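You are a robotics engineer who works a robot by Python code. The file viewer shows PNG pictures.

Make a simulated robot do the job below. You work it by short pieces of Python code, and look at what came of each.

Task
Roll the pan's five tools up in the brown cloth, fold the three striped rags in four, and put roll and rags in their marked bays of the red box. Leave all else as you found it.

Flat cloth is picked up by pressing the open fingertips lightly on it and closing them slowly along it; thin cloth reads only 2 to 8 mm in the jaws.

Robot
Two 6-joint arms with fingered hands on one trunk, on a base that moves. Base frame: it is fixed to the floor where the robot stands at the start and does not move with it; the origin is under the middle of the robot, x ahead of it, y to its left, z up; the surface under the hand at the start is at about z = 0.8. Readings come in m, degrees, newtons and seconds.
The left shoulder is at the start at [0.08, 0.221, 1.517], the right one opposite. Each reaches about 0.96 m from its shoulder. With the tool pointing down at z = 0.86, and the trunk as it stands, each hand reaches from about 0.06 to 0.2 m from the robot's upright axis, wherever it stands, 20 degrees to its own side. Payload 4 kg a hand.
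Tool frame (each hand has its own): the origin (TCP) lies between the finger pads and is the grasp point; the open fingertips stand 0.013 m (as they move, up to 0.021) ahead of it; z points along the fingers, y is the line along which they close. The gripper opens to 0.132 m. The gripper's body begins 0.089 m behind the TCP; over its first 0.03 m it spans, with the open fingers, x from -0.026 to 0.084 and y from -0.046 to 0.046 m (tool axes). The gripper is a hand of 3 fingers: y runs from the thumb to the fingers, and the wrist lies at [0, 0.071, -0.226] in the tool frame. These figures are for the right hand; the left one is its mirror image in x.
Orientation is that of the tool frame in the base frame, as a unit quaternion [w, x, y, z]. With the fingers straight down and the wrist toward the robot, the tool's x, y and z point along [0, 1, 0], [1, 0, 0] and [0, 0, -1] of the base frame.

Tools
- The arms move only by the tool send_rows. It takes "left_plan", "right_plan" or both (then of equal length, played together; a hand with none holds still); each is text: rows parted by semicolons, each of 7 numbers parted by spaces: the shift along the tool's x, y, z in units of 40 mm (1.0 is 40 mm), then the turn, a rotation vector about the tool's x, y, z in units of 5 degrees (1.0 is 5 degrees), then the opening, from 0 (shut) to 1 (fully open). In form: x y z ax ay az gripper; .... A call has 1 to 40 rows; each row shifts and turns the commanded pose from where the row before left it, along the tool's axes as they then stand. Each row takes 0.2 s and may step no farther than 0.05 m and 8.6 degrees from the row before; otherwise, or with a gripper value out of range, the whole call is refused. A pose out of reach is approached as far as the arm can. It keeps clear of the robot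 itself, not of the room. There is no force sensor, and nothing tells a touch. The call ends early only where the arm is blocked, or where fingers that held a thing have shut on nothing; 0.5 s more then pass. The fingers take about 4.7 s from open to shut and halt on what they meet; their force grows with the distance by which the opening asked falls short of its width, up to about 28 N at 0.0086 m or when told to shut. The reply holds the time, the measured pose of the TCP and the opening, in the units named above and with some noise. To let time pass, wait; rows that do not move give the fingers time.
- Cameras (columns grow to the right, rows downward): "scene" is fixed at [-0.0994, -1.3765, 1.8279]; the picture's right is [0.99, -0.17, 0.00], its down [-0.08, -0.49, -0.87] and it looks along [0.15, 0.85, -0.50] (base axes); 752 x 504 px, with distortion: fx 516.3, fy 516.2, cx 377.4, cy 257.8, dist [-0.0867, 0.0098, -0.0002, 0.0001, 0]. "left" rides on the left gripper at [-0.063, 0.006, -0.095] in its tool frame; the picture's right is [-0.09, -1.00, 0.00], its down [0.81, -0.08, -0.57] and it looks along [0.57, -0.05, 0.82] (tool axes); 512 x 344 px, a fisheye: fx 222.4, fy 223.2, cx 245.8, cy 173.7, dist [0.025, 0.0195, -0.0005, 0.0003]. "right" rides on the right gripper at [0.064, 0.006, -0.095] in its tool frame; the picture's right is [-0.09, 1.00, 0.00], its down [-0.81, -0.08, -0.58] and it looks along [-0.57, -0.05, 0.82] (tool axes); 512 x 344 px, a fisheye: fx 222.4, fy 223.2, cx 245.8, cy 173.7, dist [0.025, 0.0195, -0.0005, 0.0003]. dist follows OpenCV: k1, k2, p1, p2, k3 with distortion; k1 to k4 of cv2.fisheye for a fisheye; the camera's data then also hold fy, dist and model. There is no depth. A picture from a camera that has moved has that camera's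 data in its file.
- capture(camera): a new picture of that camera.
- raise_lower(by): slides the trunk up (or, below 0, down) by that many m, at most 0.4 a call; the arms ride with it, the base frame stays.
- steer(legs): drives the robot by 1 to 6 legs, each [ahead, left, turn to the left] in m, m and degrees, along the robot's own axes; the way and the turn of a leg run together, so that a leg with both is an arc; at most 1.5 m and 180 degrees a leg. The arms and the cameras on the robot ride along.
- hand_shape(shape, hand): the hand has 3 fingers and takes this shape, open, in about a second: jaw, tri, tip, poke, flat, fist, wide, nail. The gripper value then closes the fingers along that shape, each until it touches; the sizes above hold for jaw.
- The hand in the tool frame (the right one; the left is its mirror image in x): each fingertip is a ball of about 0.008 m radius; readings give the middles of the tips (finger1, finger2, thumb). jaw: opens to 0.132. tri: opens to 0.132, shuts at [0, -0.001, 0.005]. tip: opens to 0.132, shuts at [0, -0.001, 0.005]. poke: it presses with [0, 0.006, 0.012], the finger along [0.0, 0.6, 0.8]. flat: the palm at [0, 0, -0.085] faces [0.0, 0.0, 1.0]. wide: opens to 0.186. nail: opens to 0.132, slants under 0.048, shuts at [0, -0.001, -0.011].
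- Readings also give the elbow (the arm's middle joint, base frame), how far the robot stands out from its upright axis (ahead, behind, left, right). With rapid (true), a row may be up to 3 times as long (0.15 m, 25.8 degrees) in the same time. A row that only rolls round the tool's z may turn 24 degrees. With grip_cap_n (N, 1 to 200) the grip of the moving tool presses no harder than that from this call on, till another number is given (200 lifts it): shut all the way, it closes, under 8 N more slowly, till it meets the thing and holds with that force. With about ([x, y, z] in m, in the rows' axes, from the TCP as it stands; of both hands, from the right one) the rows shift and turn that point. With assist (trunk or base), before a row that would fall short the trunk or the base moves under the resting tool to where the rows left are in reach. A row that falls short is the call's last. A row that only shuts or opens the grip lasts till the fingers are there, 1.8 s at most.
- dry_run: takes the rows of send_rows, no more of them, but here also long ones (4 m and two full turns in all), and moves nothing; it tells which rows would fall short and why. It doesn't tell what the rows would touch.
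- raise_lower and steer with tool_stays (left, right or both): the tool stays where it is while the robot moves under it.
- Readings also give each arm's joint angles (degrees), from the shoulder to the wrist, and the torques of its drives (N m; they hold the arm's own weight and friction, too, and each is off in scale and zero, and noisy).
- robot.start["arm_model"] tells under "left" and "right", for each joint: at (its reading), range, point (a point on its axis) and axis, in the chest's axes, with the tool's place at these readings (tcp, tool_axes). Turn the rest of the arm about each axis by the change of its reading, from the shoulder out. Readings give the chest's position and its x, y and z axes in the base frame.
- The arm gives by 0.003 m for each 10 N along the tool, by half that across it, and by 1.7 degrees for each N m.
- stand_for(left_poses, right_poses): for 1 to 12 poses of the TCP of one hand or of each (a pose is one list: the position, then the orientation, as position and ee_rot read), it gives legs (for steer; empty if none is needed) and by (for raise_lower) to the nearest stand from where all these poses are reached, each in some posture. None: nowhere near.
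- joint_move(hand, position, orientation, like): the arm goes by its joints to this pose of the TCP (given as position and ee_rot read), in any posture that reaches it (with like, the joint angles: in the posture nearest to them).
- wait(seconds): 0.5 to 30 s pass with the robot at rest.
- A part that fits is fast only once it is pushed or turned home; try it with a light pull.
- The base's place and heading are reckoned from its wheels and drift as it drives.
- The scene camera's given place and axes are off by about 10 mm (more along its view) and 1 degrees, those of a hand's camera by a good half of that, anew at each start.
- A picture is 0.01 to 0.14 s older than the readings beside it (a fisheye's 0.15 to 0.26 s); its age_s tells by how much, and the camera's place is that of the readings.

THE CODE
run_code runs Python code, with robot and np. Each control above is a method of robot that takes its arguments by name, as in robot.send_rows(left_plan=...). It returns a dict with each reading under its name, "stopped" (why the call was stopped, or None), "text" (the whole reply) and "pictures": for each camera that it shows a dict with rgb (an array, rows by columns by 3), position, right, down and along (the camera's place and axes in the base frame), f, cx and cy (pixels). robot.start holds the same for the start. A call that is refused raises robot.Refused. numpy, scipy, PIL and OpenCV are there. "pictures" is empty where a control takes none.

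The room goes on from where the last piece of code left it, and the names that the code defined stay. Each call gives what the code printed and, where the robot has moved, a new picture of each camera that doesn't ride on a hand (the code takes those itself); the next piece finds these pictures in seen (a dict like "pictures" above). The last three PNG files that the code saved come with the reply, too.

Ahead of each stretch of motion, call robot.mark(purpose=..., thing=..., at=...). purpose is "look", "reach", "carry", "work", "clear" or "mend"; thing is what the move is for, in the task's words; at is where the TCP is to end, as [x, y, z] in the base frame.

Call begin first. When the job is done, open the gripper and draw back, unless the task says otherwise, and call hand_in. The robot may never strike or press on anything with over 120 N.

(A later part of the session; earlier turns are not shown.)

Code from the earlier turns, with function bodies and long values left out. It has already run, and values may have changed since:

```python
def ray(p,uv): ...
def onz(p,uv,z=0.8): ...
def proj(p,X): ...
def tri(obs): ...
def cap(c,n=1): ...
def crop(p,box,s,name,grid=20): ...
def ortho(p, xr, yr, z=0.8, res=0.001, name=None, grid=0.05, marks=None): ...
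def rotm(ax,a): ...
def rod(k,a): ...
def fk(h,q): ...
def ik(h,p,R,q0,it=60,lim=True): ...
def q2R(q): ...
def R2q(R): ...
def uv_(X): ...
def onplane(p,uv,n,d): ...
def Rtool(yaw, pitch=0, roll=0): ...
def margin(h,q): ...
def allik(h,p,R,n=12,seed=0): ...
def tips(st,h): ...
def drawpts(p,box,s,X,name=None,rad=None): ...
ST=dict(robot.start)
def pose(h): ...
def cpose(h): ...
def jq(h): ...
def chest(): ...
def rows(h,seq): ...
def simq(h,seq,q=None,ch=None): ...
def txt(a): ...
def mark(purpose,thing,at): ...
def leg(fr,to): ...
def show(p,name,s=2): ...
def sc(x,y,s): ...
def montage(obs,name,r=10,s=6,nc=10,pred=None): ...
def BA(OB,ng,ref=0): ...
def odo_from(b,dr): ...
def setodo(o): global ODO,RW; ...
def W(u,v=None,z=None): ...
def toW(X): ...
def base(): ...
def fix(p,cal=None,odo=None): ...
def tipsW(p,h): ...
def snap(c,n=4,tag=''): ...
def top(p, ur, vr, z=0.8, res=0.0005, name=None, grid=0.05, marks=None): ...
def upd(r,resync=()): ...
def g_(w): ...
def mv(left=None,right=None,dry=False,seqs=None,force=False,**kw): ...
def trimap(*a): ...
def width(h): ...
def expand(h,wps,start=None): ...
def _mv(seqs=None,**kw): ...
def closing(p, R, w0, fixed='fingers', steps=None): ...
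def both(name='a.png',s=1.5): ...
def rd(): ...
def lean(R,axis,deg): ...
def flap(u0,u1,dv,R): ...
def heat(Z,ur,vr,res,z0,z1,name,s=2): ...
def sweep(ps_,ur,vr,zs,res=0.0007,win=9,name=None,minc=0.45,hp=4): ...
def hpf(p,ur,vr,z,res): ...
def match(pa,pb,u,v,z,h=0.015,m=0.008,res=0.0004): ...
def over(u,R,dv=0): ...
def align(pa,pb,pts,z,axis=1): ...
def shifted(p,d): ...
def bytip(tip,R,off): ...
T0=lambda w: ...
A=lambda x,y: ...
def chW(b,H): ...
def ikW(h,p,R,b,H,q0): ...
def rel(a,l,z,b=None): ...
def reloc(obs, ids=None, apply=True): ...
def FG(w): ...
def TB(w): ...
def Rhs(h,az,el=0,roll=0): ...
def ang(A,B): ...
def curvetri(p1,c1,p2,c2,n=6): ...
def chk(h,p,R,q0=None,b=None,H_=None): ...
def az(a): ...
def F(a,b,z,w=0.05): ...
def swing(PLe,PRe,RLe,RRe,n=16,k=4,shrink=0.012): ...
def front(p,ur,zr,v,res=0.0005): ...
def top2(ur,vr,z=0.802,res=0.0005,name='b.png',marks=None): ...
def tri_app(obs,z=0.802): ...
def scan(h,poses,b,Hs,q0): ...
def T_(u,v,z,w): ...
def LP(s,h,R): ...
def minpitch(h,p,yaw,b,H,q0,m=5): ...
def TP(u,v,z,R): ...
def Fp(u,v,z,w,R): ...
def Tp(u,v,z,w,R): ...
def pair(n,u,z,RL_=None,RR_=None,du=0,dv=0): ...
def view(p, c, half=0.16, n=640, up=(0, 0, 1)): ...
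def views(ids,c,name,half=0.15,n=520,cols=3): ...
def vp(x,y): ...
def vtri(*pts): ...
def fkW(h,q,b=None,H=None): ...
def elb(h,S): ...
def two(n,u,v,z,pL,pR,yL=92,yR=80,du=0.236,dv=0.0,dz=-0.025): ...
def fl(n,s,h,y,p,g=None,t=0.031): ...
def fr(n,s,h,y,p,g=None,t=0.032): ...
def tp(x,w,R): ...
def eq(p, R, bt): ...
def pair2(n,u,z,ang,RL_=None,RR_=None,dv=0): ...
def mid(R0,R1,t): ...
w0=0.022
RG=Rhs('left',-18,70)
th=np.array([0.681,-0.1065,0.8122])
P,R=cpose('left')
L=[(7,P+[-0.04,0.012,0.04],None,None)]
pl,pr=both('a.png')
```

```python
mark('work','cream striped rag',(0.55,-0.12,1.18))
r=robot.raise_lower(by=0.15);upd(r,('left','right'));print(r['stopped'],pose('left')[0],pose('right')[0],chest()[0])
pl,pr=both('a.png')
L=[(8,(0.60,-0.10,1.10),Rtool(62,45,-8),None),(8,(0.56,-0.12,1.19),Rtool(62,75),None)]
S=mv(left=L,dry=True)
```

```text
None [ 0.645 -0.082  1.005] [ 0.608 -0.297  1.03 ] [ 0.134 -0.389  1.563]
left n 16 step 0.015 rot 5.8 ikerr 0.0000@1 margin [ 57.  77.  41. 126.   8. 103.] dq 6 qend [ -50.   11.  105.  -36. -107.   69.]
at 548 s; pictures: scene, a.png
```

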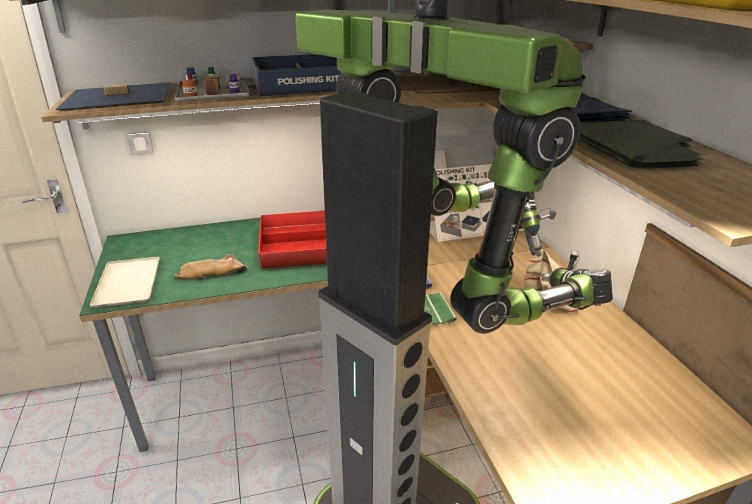

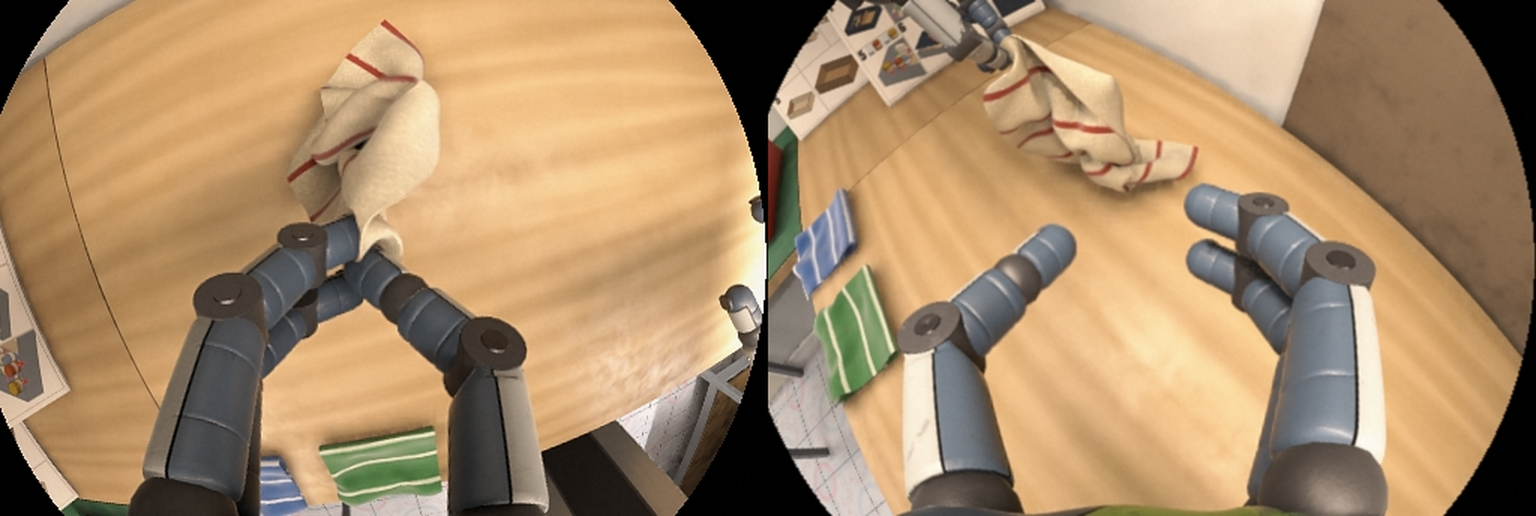

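```python
L=[(8,(0.61,-0.10,1.10),Rtool(62,45,-8),None),(9,(0.56,-0.11,1.225),Rtool(64,80),None)]
mark('work','cream striped rag',L[-1][1])
r=mv(left=L)
pl,pr=both('a.png')
```

```text
left t 552.1 at [ 0.56  -0.111  1.226] err mm [ 0.1 -0.6  1. ] deg 0.2 w 0.0 q [ -51.   12.  106.  -42. -108.   67.]
at 552 s; pictures: scene, a.png
```

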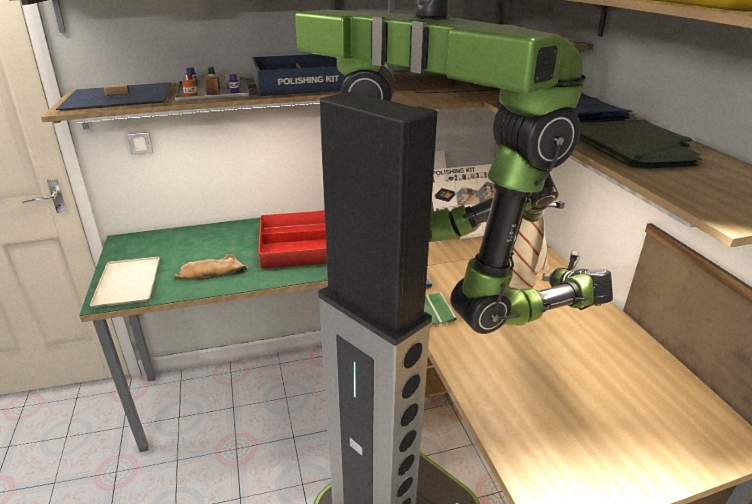

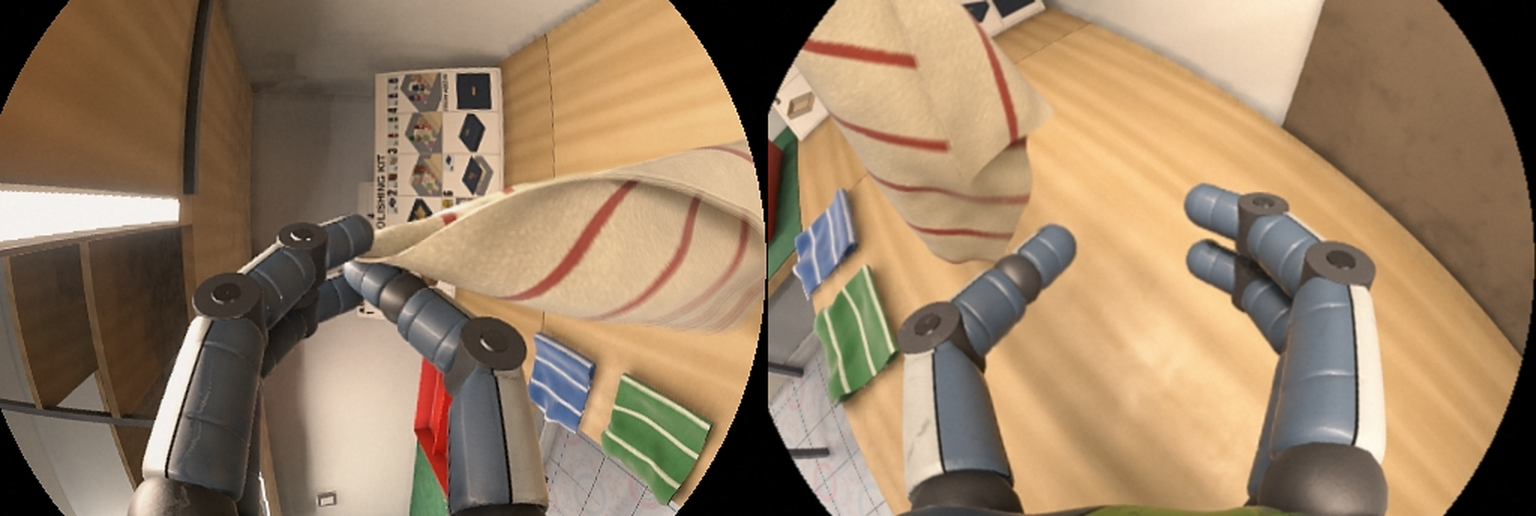

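```python
ps=snap('scene',6)
pl,pr=both('a.png')
views([pl,pr,ps],(0.58,-0.10,1.02),'c.png',half=0.22,n=620,cols=3)
crop(pl,(200,70,512,260),5,'b.png');
```

```text
at 556 s; pictures: a.png, c.png, b.png
```

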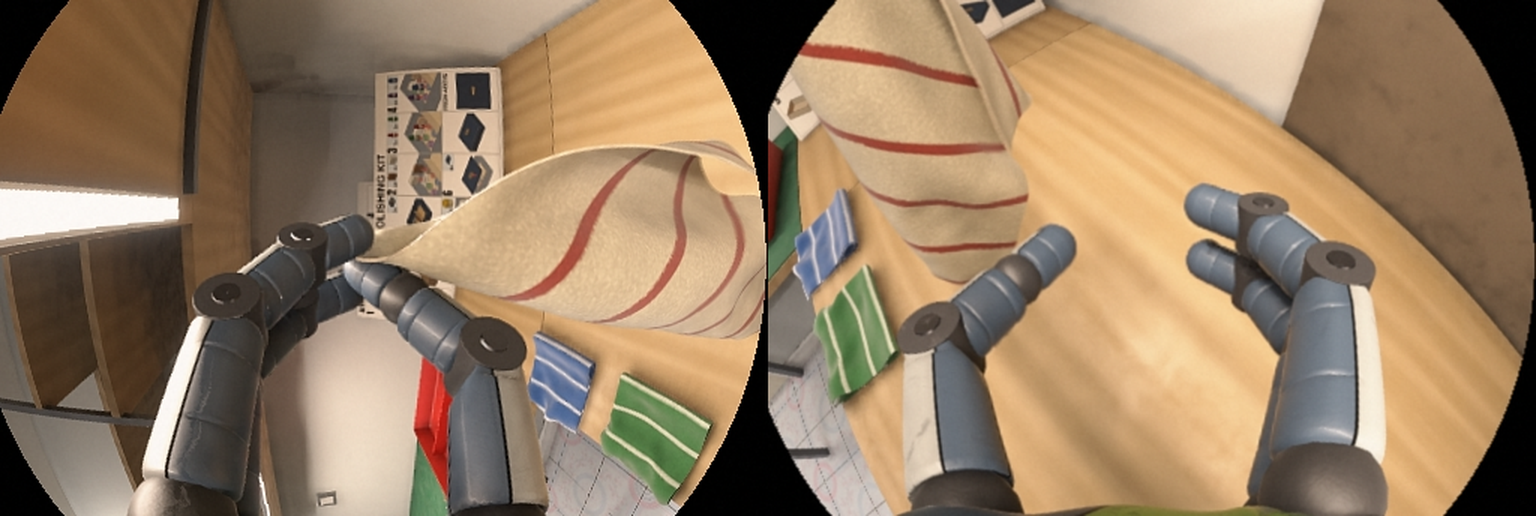

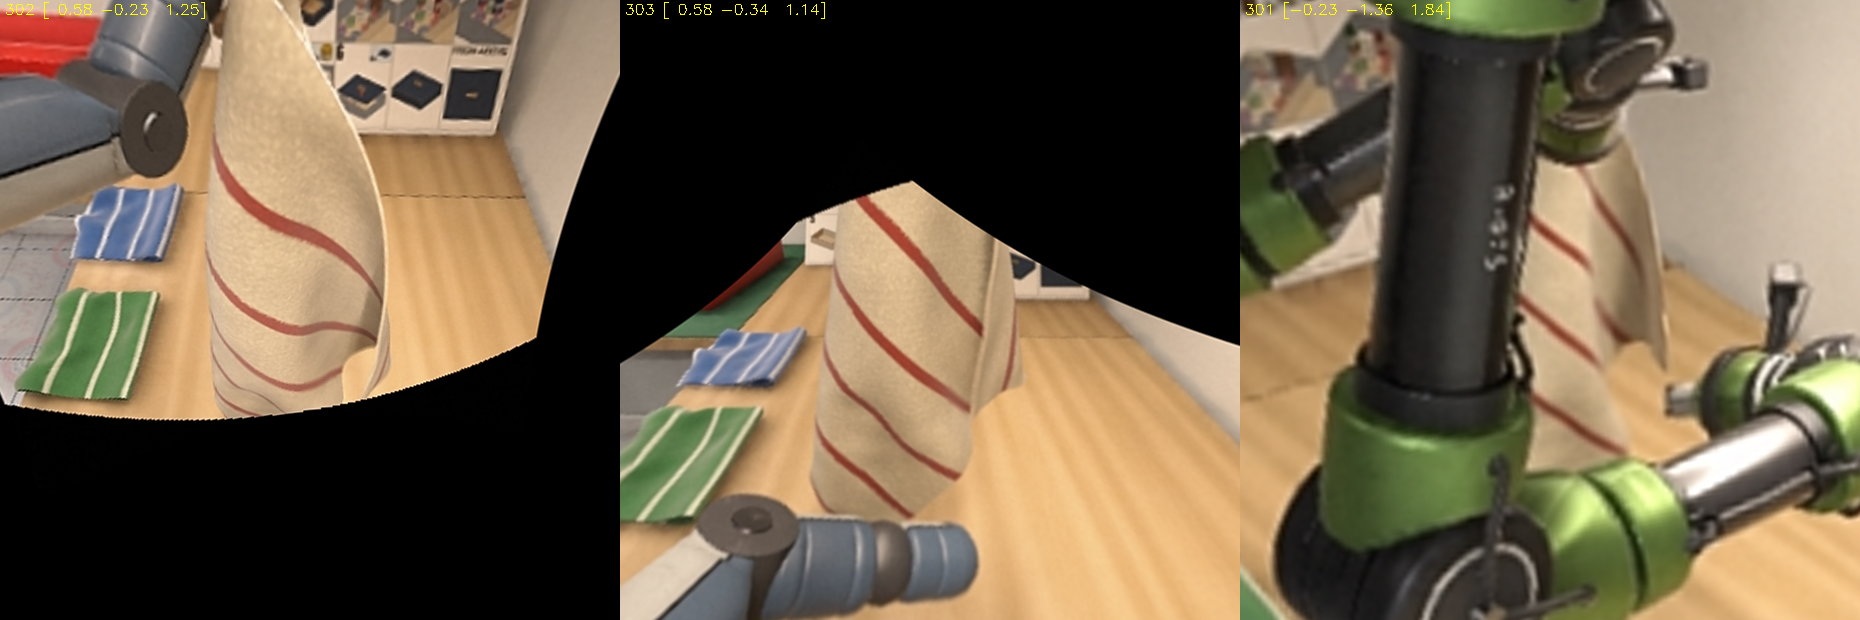

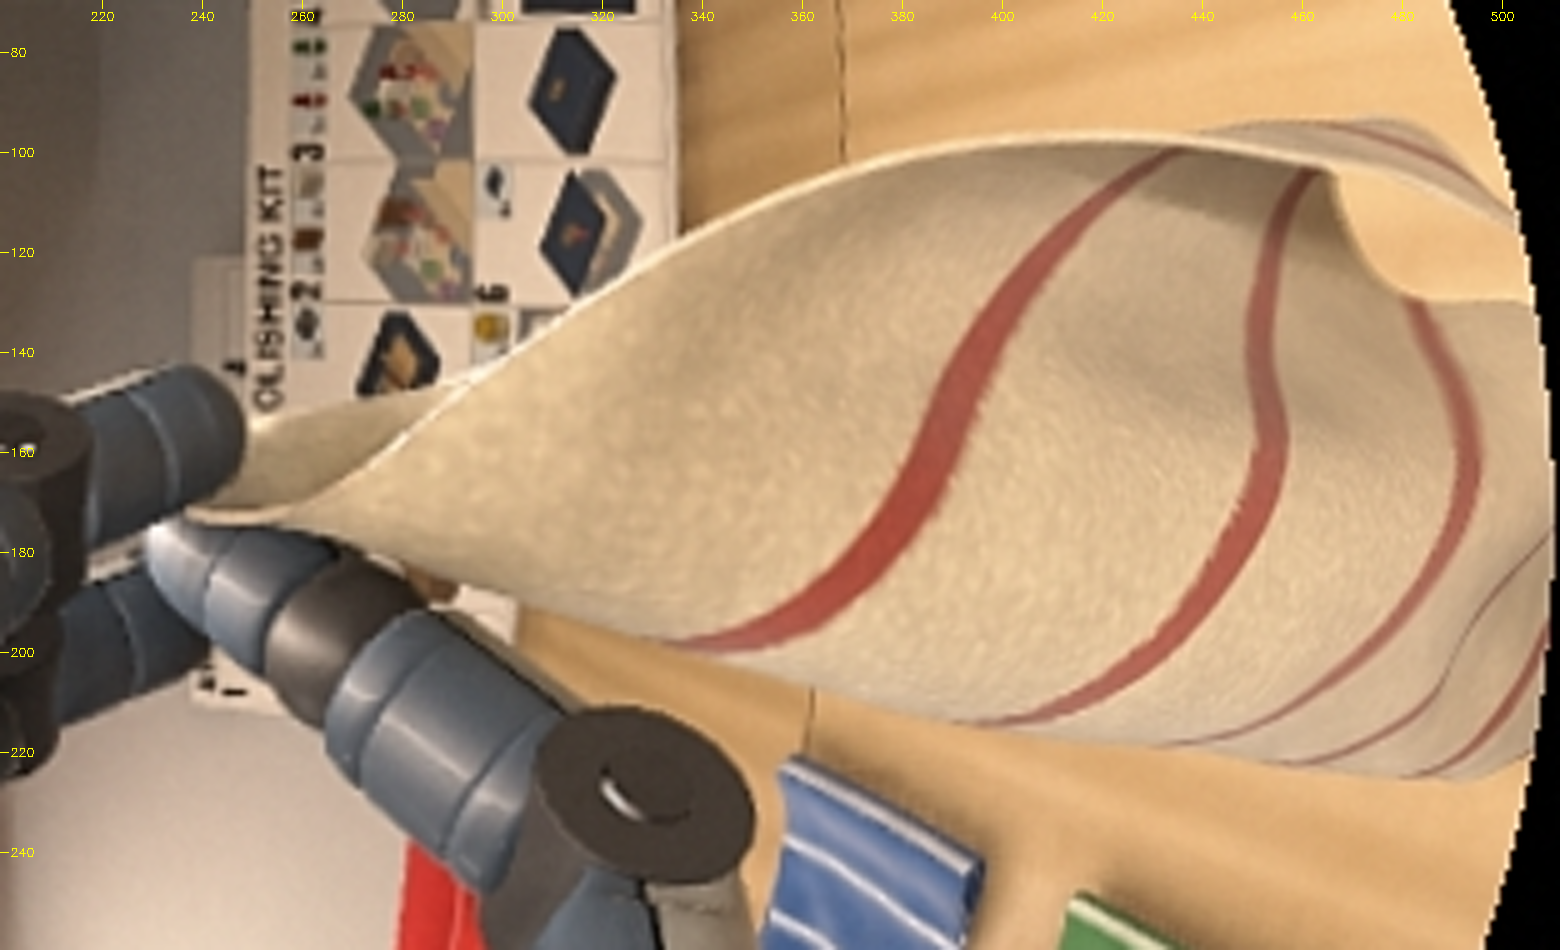

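```python
pl,pr=both('a.png')
views([pl,pr,ps],(0.62,-0.12,1.01),'c.png',half=0.09,n=620,cols=3)
```

```text
at 558 s; pictures: a.png, c.png
```

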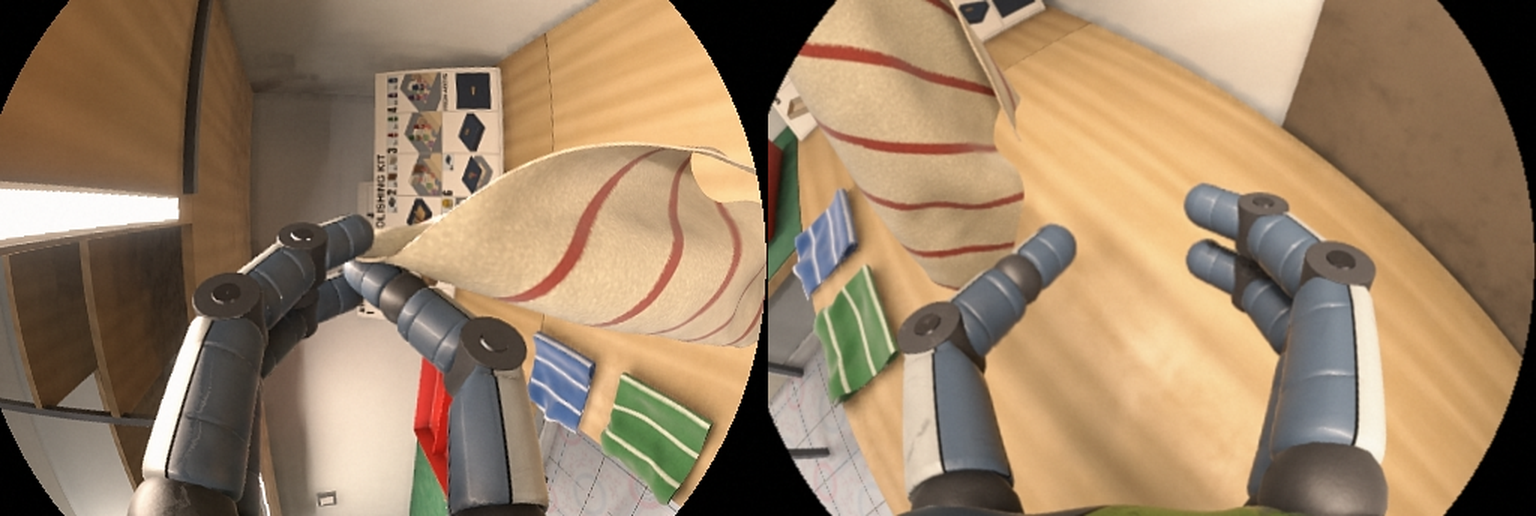

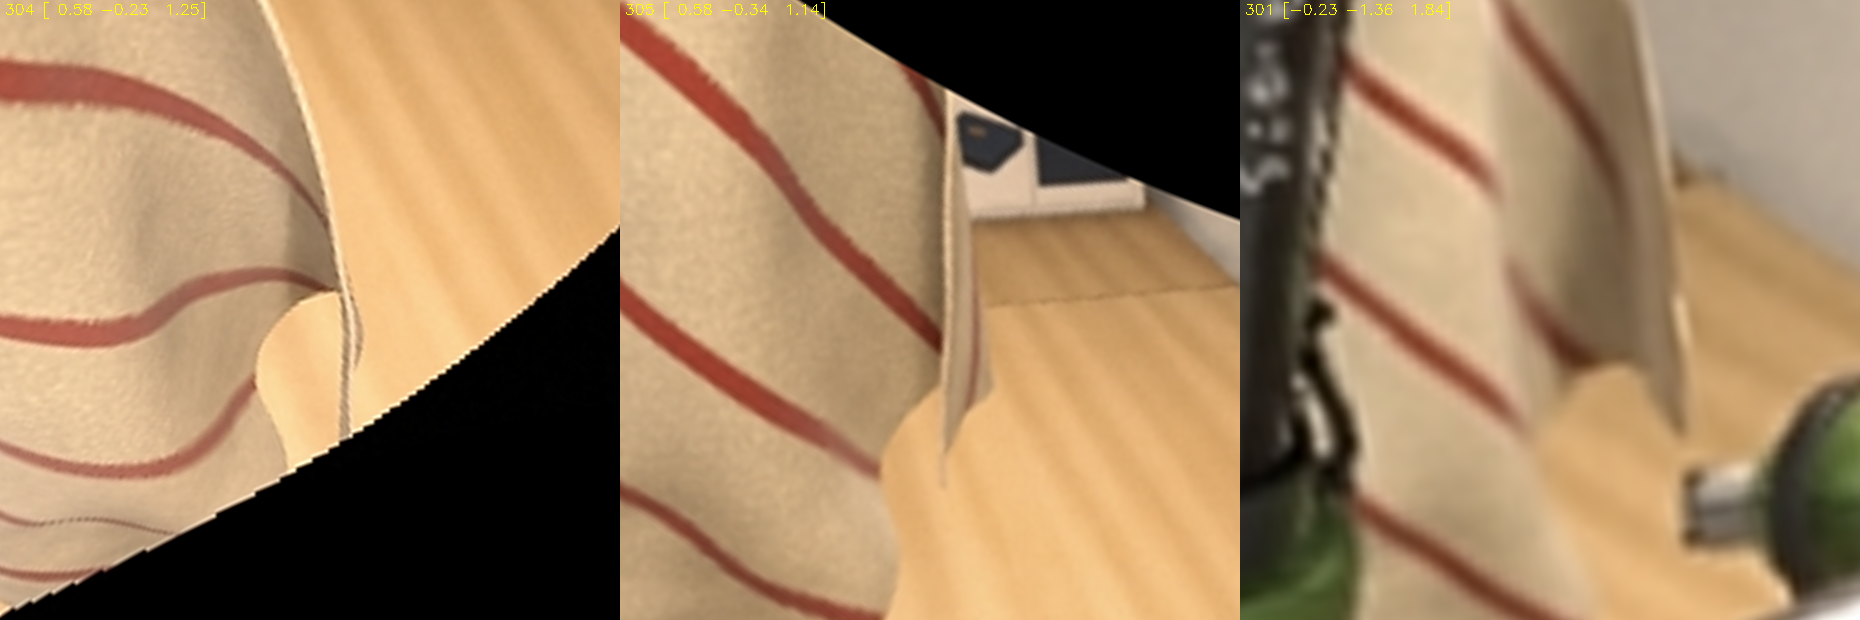

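```python
ps=snap('scene',6)
pl,pr=both('a.png')
views([pl,pr,ps],(0.62,-0.13,1.0),'c.png',half=0.09,n=620,cols=3)
tw=tipsW({'st':ST,'odo':ODO},'right');print(tw)
print(proj(ps,tw))
crop(ps,(530,240,590,300),14,'b.png',grid=10);
```

```text
[[ 0.637 -0.306  1.037]
 [ 0.63  -0.315  1.017]
 [ 0.588 -0.277  1.027]]
[[571.956 279.068]
 [570.242 286.782]
 [551.112 279.018]]
at 558 s; pictures: a.png, c.png, b.png
```

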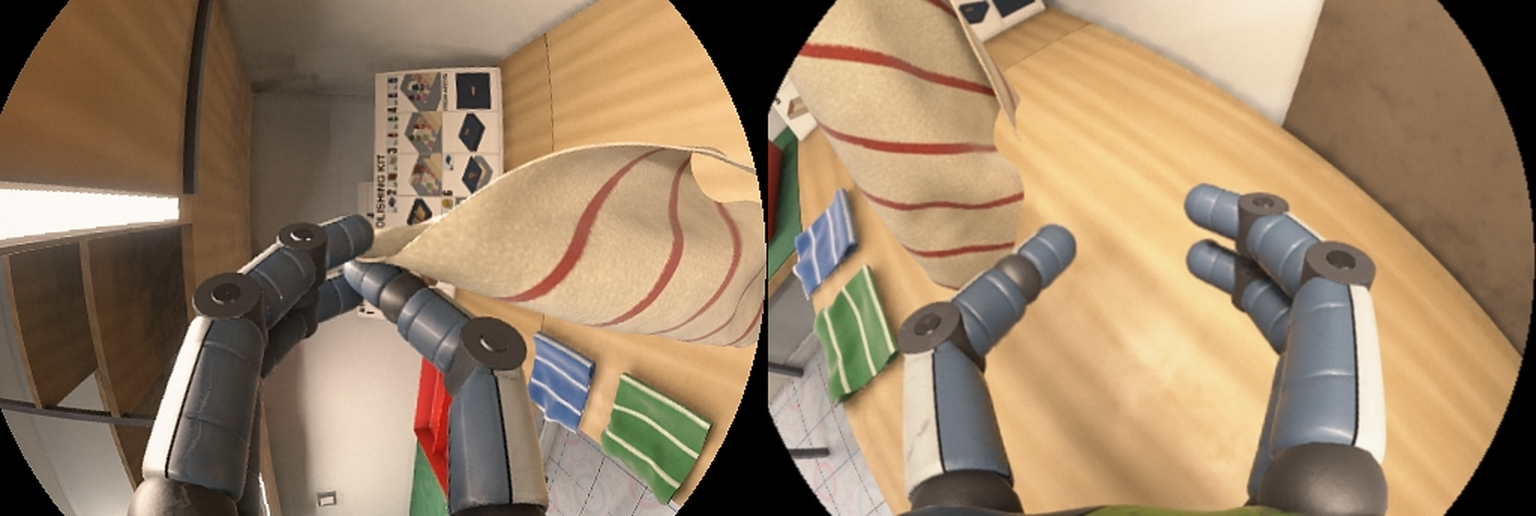

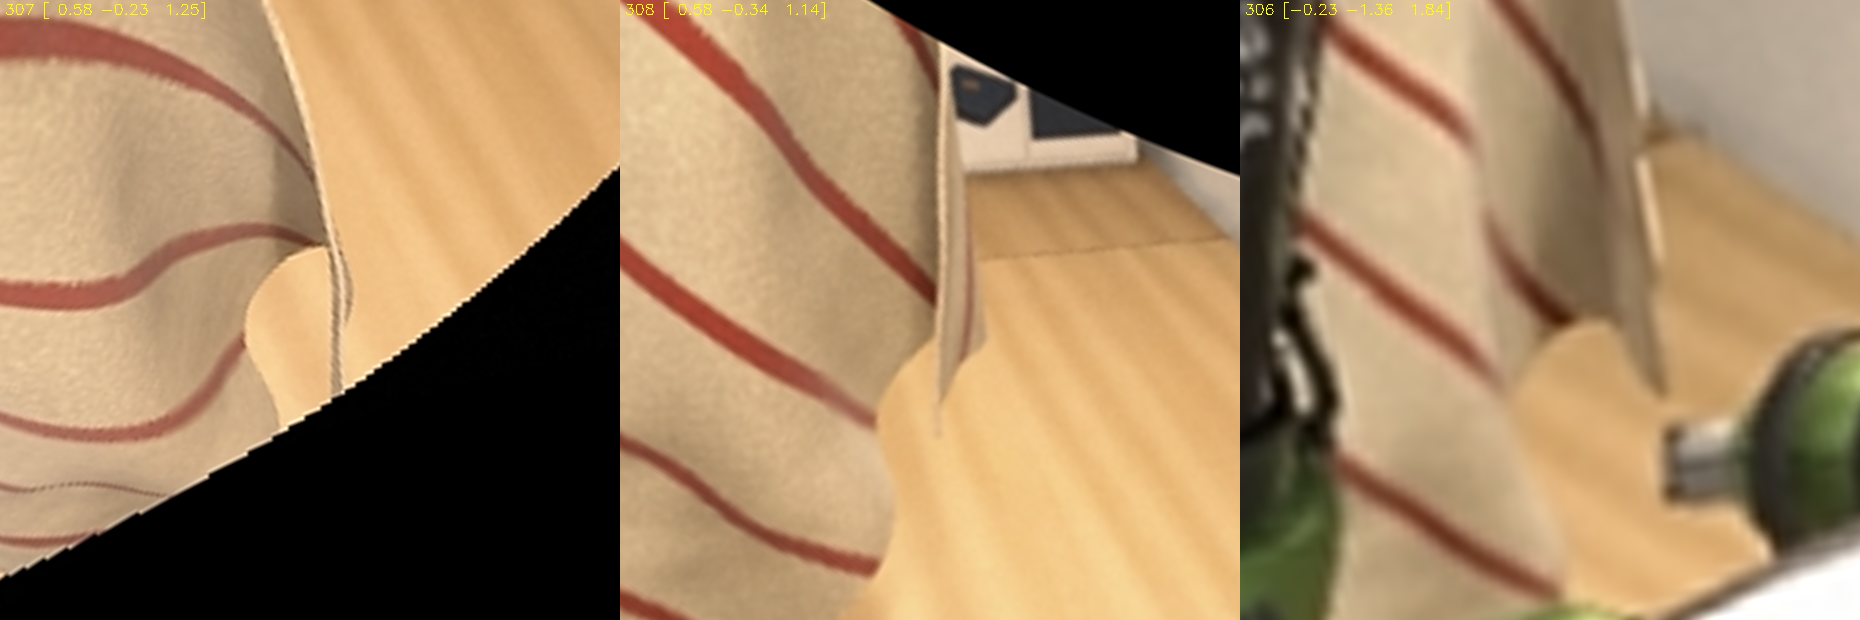

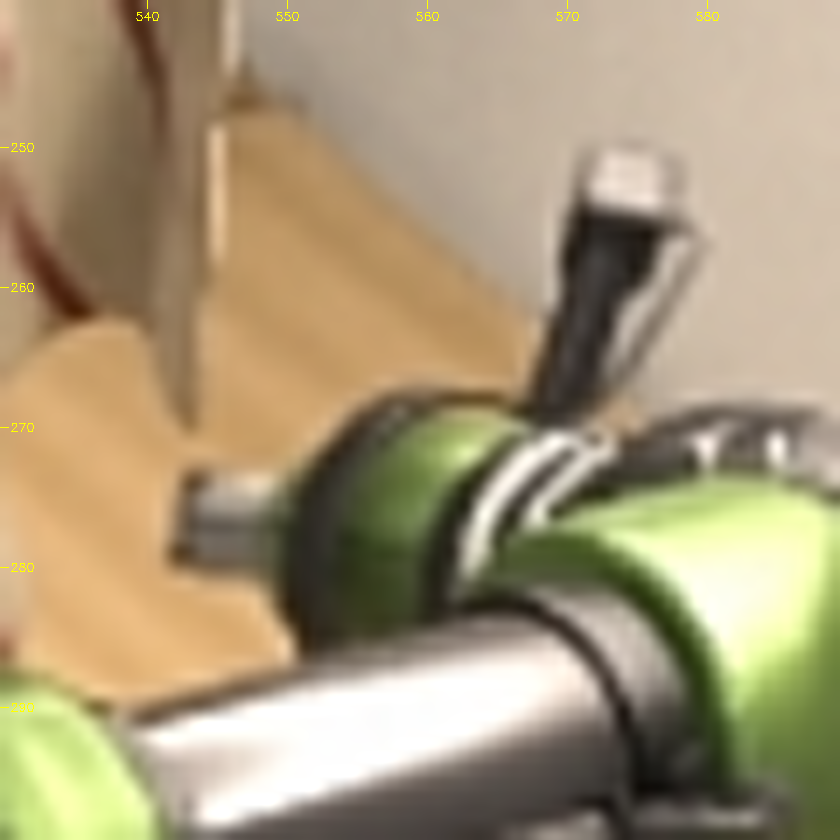

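```python
print('S3 end',vtri((245,340),(878,422)),'S4 end?',vtri((326,243),(936,300)))
print('scene+right',vtri((938,438),(1666,398)), 'S3 w scene',vtri((245,340),(878,422),(1505,392)))
p,uv=vp(938,438);d=ray(p,uv)[0];o=np.array(p['position']);G=pose('left')[0]+pose('left')[1]@np.array([-0.006,0,0.005])
for t in np.arange(0.20,0.30,0.01):
    X=o+d*t;print(X.round(3),'len %.3f'%np.linalg.norm(X-G),proj(ps,[X])[0].round(1),proj(pl,[X])[0].round(1))
print(vp(1666,398)[1], proj(ps,[pr['position']]))
```

```text
S3 end (array([ 0.604, -0.111,  0.945]), [[0.1, -1.1], [-0.8, 0.6]]) S4 end? (array([ 0.63 , -0.106,  0.988]), [[0.0, 3.8], [2.7, -2.1]])
scene+right (array([ 0.611, -0.198,  1.008]), [[1.6, 1.5], [-0.2, -0.6]]) S3 w scene (array([ 0.604, -0.125,  0.968]), [[4.4, -2.6], [-3.8, -6.5], [-1.1, 1.8]])
[ 0.611 -0.194  1.006] len 0.239 [542.3 269.6] [542.9 122.7]
[ 0.613 -0.186  1.   ] len 0.243 [541.1 270.1] [535.2 121.6]
[ 0.614 -0.179  0.993] len 0.247 [539.9 270.6] [528.  120.7]
[ 0.615 -0.171  0.987] len 0.251 [538.7 271. ] [521.4 119.8]
[ 0.617 -0.164  0.98 ] len 0.256 [537.6 271.5] [515.3 119. ]
[ 0.618 -0.156  0.974] len 0.261 [536.4 272. ] [509.6 118.3]
[ 0.619 -0.149  0.967] len 0.266 [535.2 272.4] [504.3 117.6]
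[ 0.621 -0.141  0.961] len 0.272 [534.1 272.9] [499.3 117.1]
[ 0.622 -0.134  0.954] len 0.277 [533.  273.3] [494.6 116.5]
[ 0.623 -0.126  0.948] len 0.283 [531.9 273.7] [490.2 116. ]
[543.384 270.527] [[570.205 258.574]]
at 558 s; pictures: none, as the robot has not moved
```

```python
RA=Rhs('right',78,24)
Ppre=np.array([0.607,-0.212,1.02])
R_=[(9,Ppre,RA,g_(0.04))]
S=mv(right=R_+[(5,(0.617,-0.146,0.998),Rhs('right',78,20),None)],dry=True)
idr=pr['id']
mark('reach','cream striped rag',(0.617,-0.146,0.998))
r=mv(right=R_)
pl,pr=both('a.png')
views([pl,pr,idr],(0.615,-0.16,1.0),'c.png',half=0.07,n=620,cols=3)
```

```text
right n 14 step 0.017 rot 3.0 ikerr 0.0000@11 margin [ 85.  51.  43.  90.  13. 152.] dq 3 qend [  6.   6.  71.  74. -92.  -2.]
right t 560.6 at [ 0.607 -0.211  1.02 ] err mm [-0.4  0.8 -0.1] deg 0.2 w 0.0413 q [  14.   -1.   85.   70. -102.    5.]
at 561 s; pictures: scene, a.png, c.png
```

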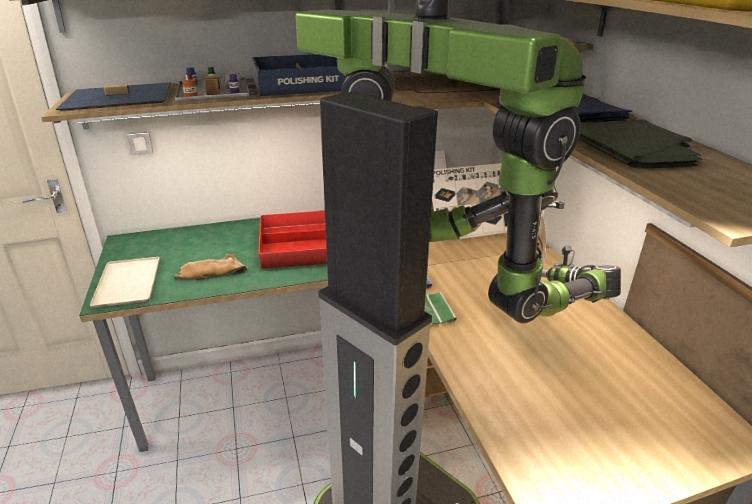

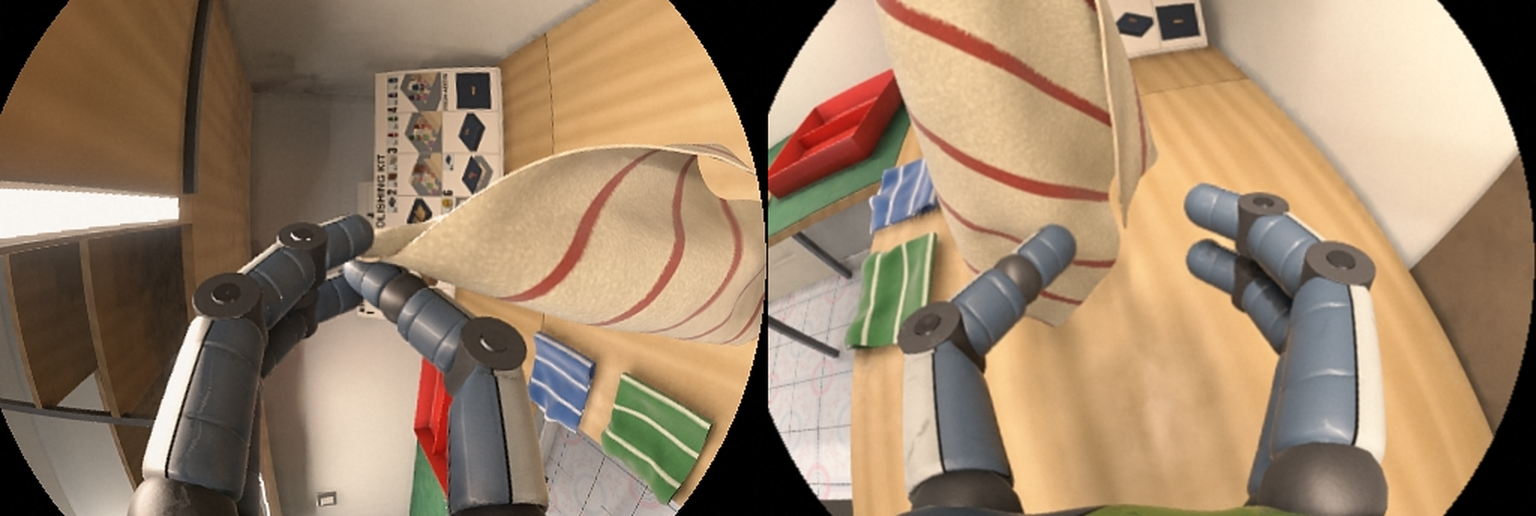

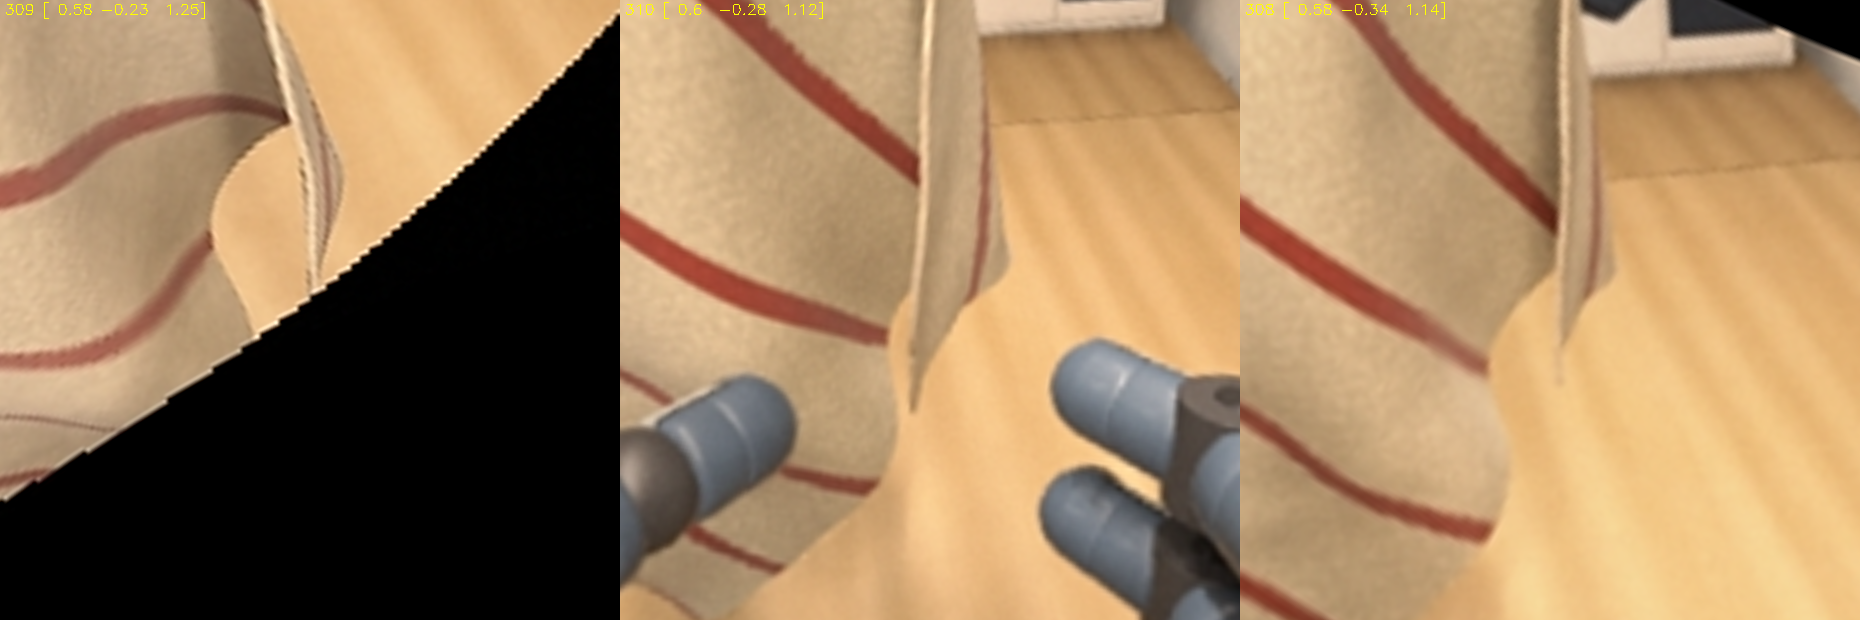

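```python
print('B',vtri((913,412),(1559,386)),'S5',vtri((972,302),(1589,298)),vtri((972,302),(1589,298),(327,245)))
print('S3',vtri((210,240),(888,336)),vtri((210,240),(888,336),(1489,368)))
pl,pr=both('a.png')
views([pl,pr,idr],(0.615,-0.16,1.0),'c.png',half=0.07,n=620,cols=3)
```

```text
B (array([ 0.609, -0.196,  1.009]), [[2.5, 0.4], [-1.8, 0.4]]) S5 (array([ 0.624, -0.162,  1.004]), [[-0.4, -0.0], [0.3, -0.1]]) (array([ 0.627, -0.144,  0.989]), [[-0.7, -2.3], [0.5, 1.4], [0.5, -0.4]])
S3 (array([ 0.606, -0.114,  0.943]), [[-0.0, -0.8], [-0.9, 0.3]]) (array([ 0.605, -0.115,  0.947]), [[0.2, -0.7], [-1.5, -0.7], [0.8, 0.4]])
at 561 s; pictures: a.png, c.png
```

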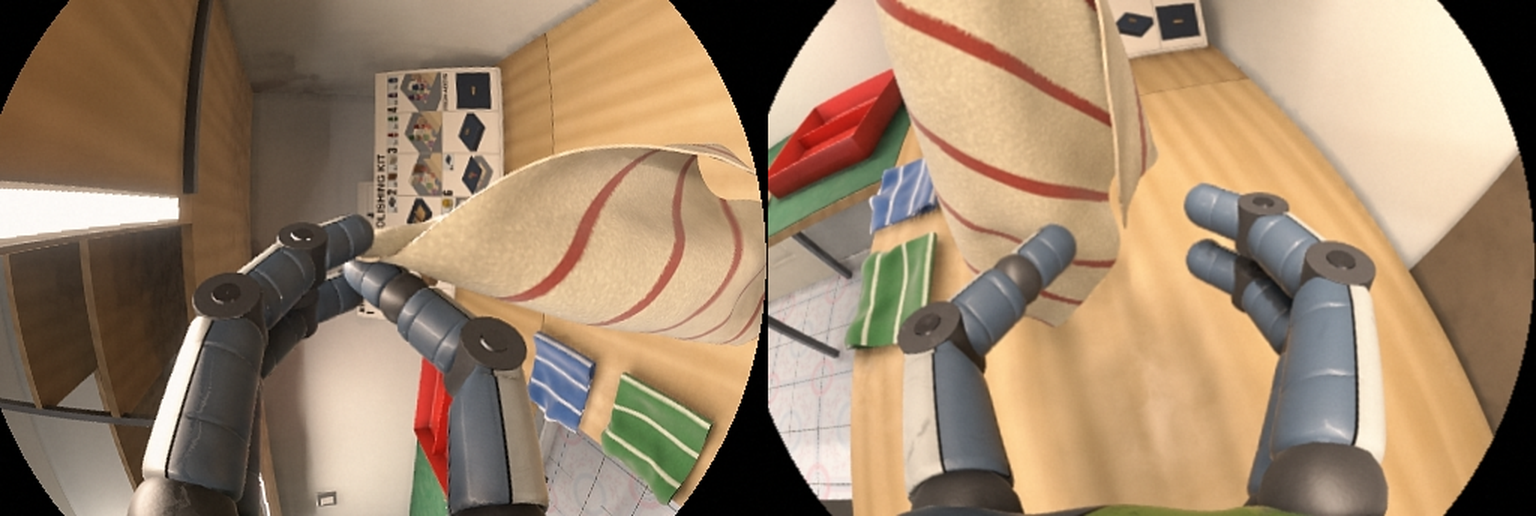

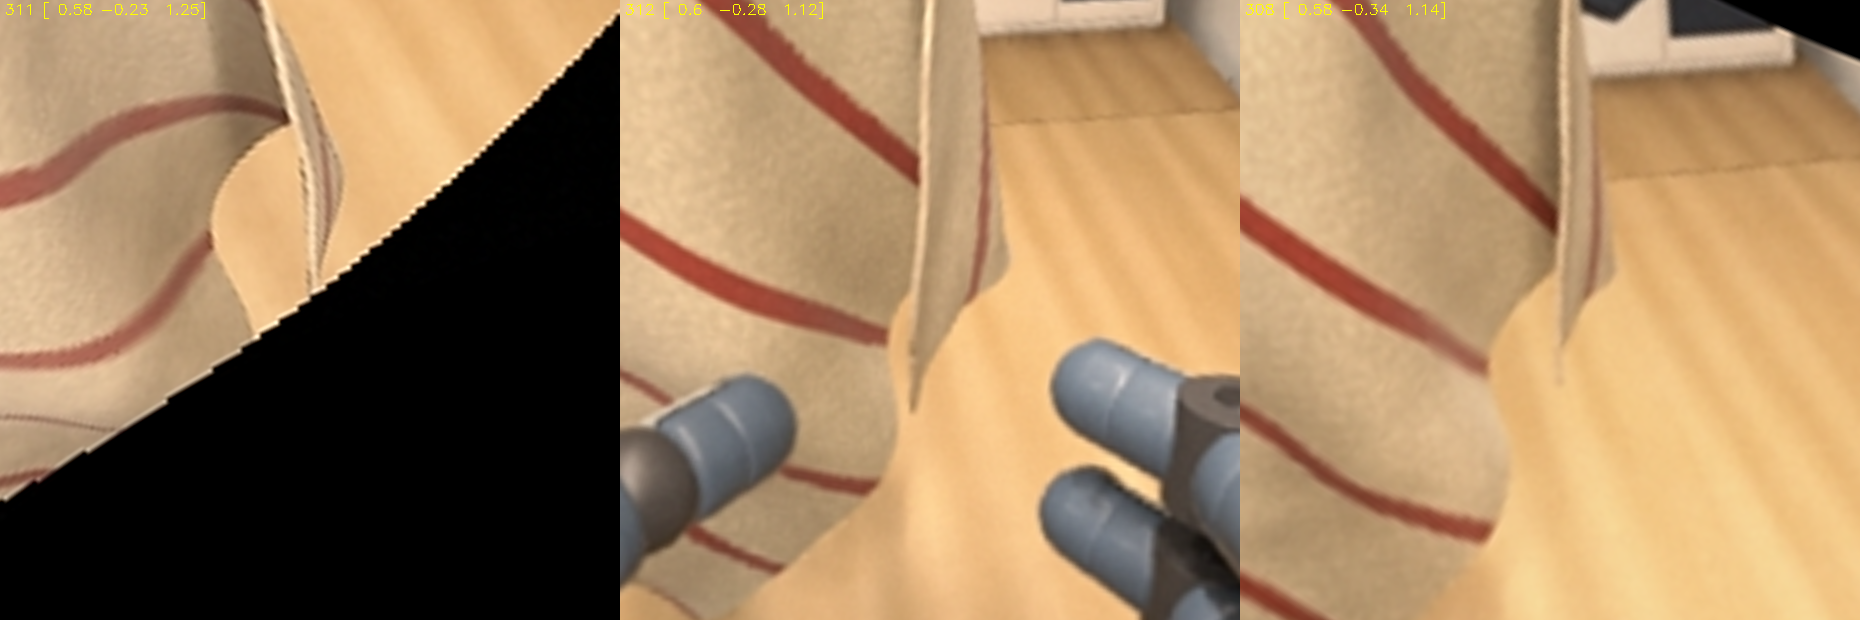

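```python
RB=Rhs('right',76,20)
R_=[(5,TP(0.616,-0.162,1.016,RB),RB,None)]
idr2=pr['id']
r=mv(right=R_)
pl,pr=both('a.png')
views([pl,pr,idr2],(0.615,-0.17,1.01),'c.png',half=0.07,n=620,cols=3)
```

```text
right t 562.1 at [ 0.614 -0.166  1.018] err mm [-0.8  0.5 -0.1] deg 0.1 w 0.0413 q [  8.   1.  80.  74. -93.   2.]
at 562 s; pictures: scene, a.png, c.png
```

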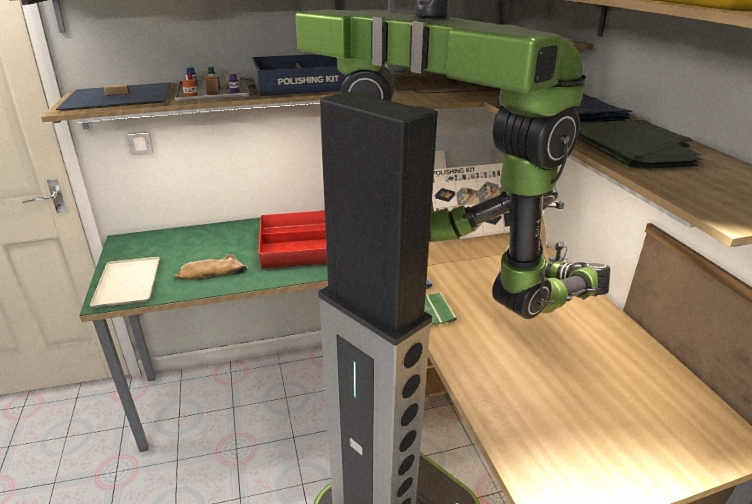

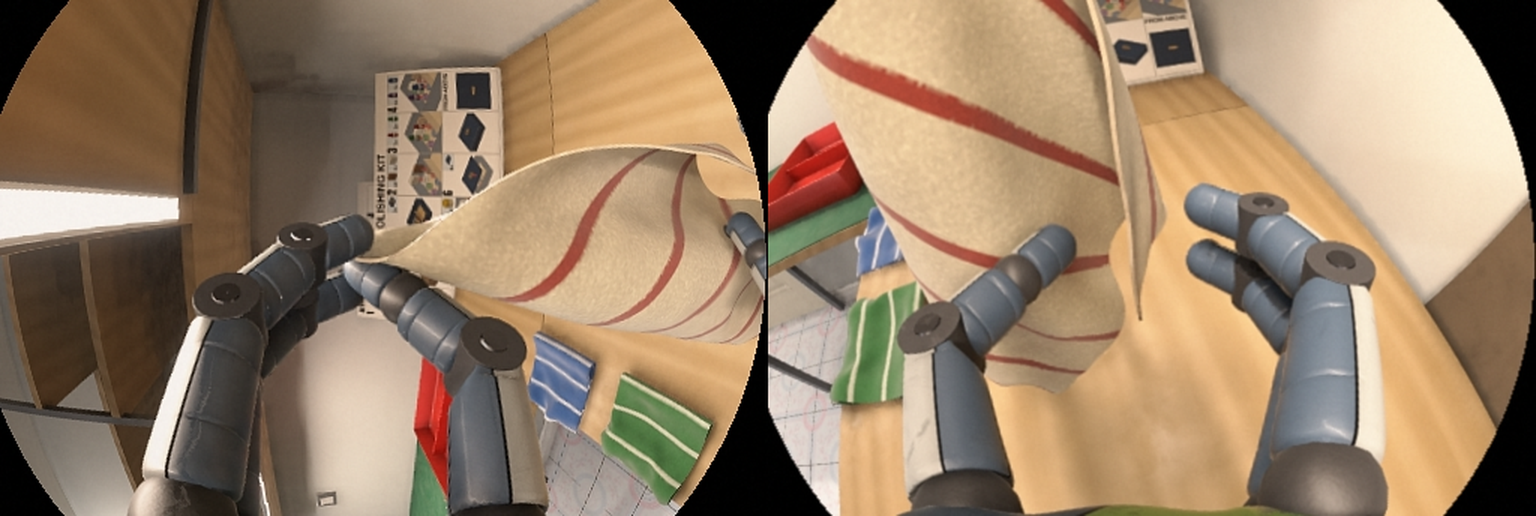

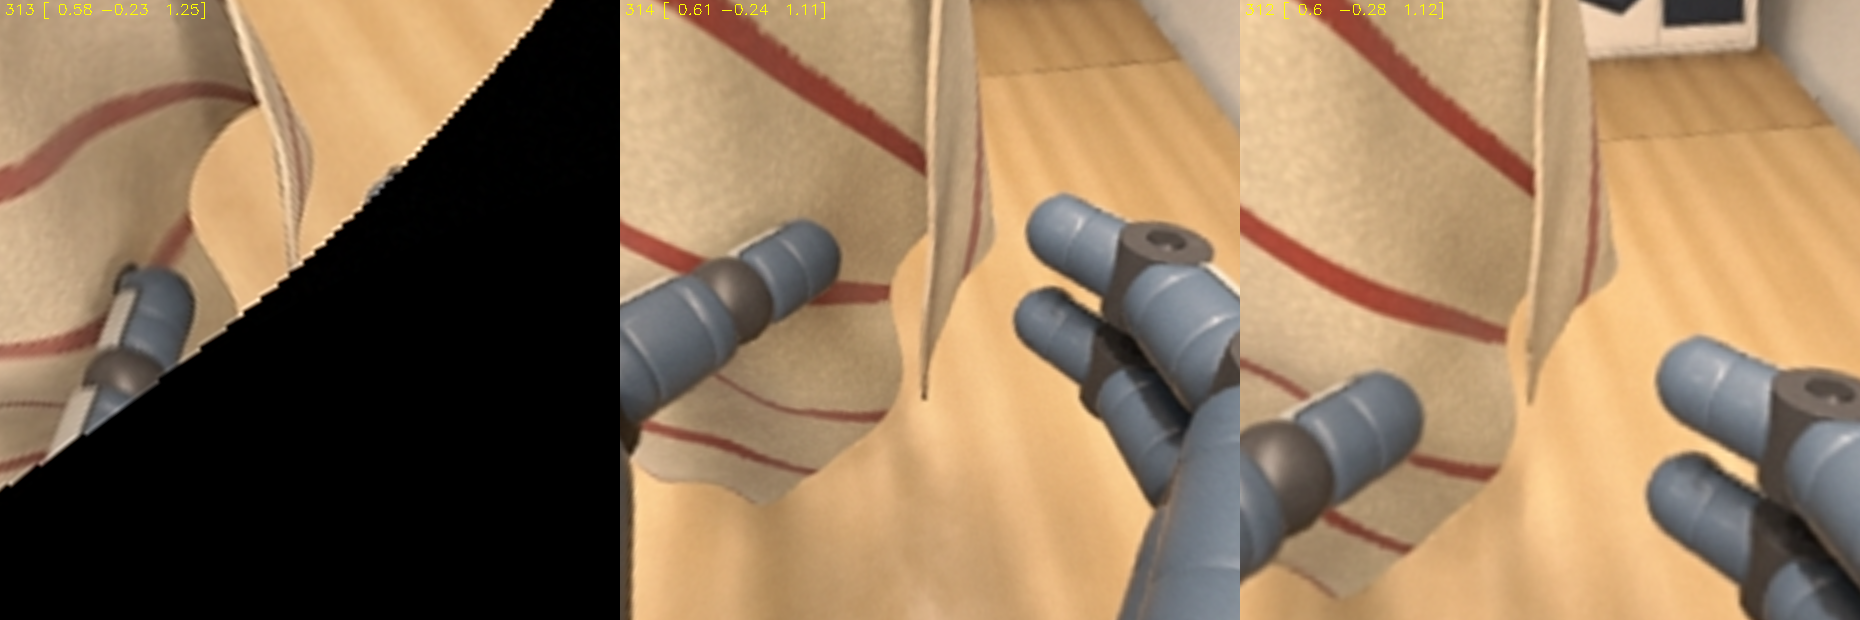

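```python
B,e=vtri((924,400),(1530,405));S5,e5=vtri((968,277),(1585,300));print(B,e,S5,e5)
P,R=pose('right');print(R.T@(B-P),R.T@(S5-P),np.linalg.norm(B-S5),np.linalg.norm(B-G))
```

```text
[ 0.61  -0.185  0.996] [[-2.5, 0.7], [2.1, -0.6]] [ 0.629 -0.144  0.987] [[-1.1, 0.4], [0.9, -0.3]]
[-0.027  0.001 -0.011] [-0.02   0.009  0.033] 0.04542752469593739 0.24567417600057037
at 562 s; pictures: none, as the robot has not moved
```

```python
P,R=cpose('right')
mark('reach','cream striped rag',P)
r=mv(right=[(8,P+R@np.array([-0.002,0.002,0.001]),None,0.0),(2,None,None,0.0)],grip_cap_n=24);rd()
pl,pr=both('a.png')
views([pl,pr],(0.615,-0.165,1.015),'c.png',half=0.06,n=700,cols=2)
```

```text
right t 567.1 at [ 0.616 -0.166  1.016] err mm [-0.5  0.8  0.3] deg 0.1 w 0.0 q [  9.   2.  79.  74. -93.   2.]
left tipsW [[0.5728, -0.1094, 1.2291], [0.5499, -0.1013, 1.2293], [0.5598, -0.1089, 1.2218]] tool [[-0.0118, 0.0046, 0.0064], [0.0123, 0.0043, 0.0037], [0.0001, -0.0035, 0.0025]] tq [-0.11, 12.75, -0.78, 7.29, -0.72, 0.33, 0.03]
right tipsW [[0.6218, -0.1577, 1.025], [0.6206, -0.1667, 1.0034], [0.6125, -0.1602, 1.0146]] tool [[0.0118, 0.0033, 0.0056], [-0.0116, 0.0043, 0.0045], [0.0004, -0.0052, 0.0048]] tq [2.57, 12.36, 0.3, 6.03, 0.58, -0.38, -0.1]
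at 567 s; pictures: scene, a.png, c.png
```

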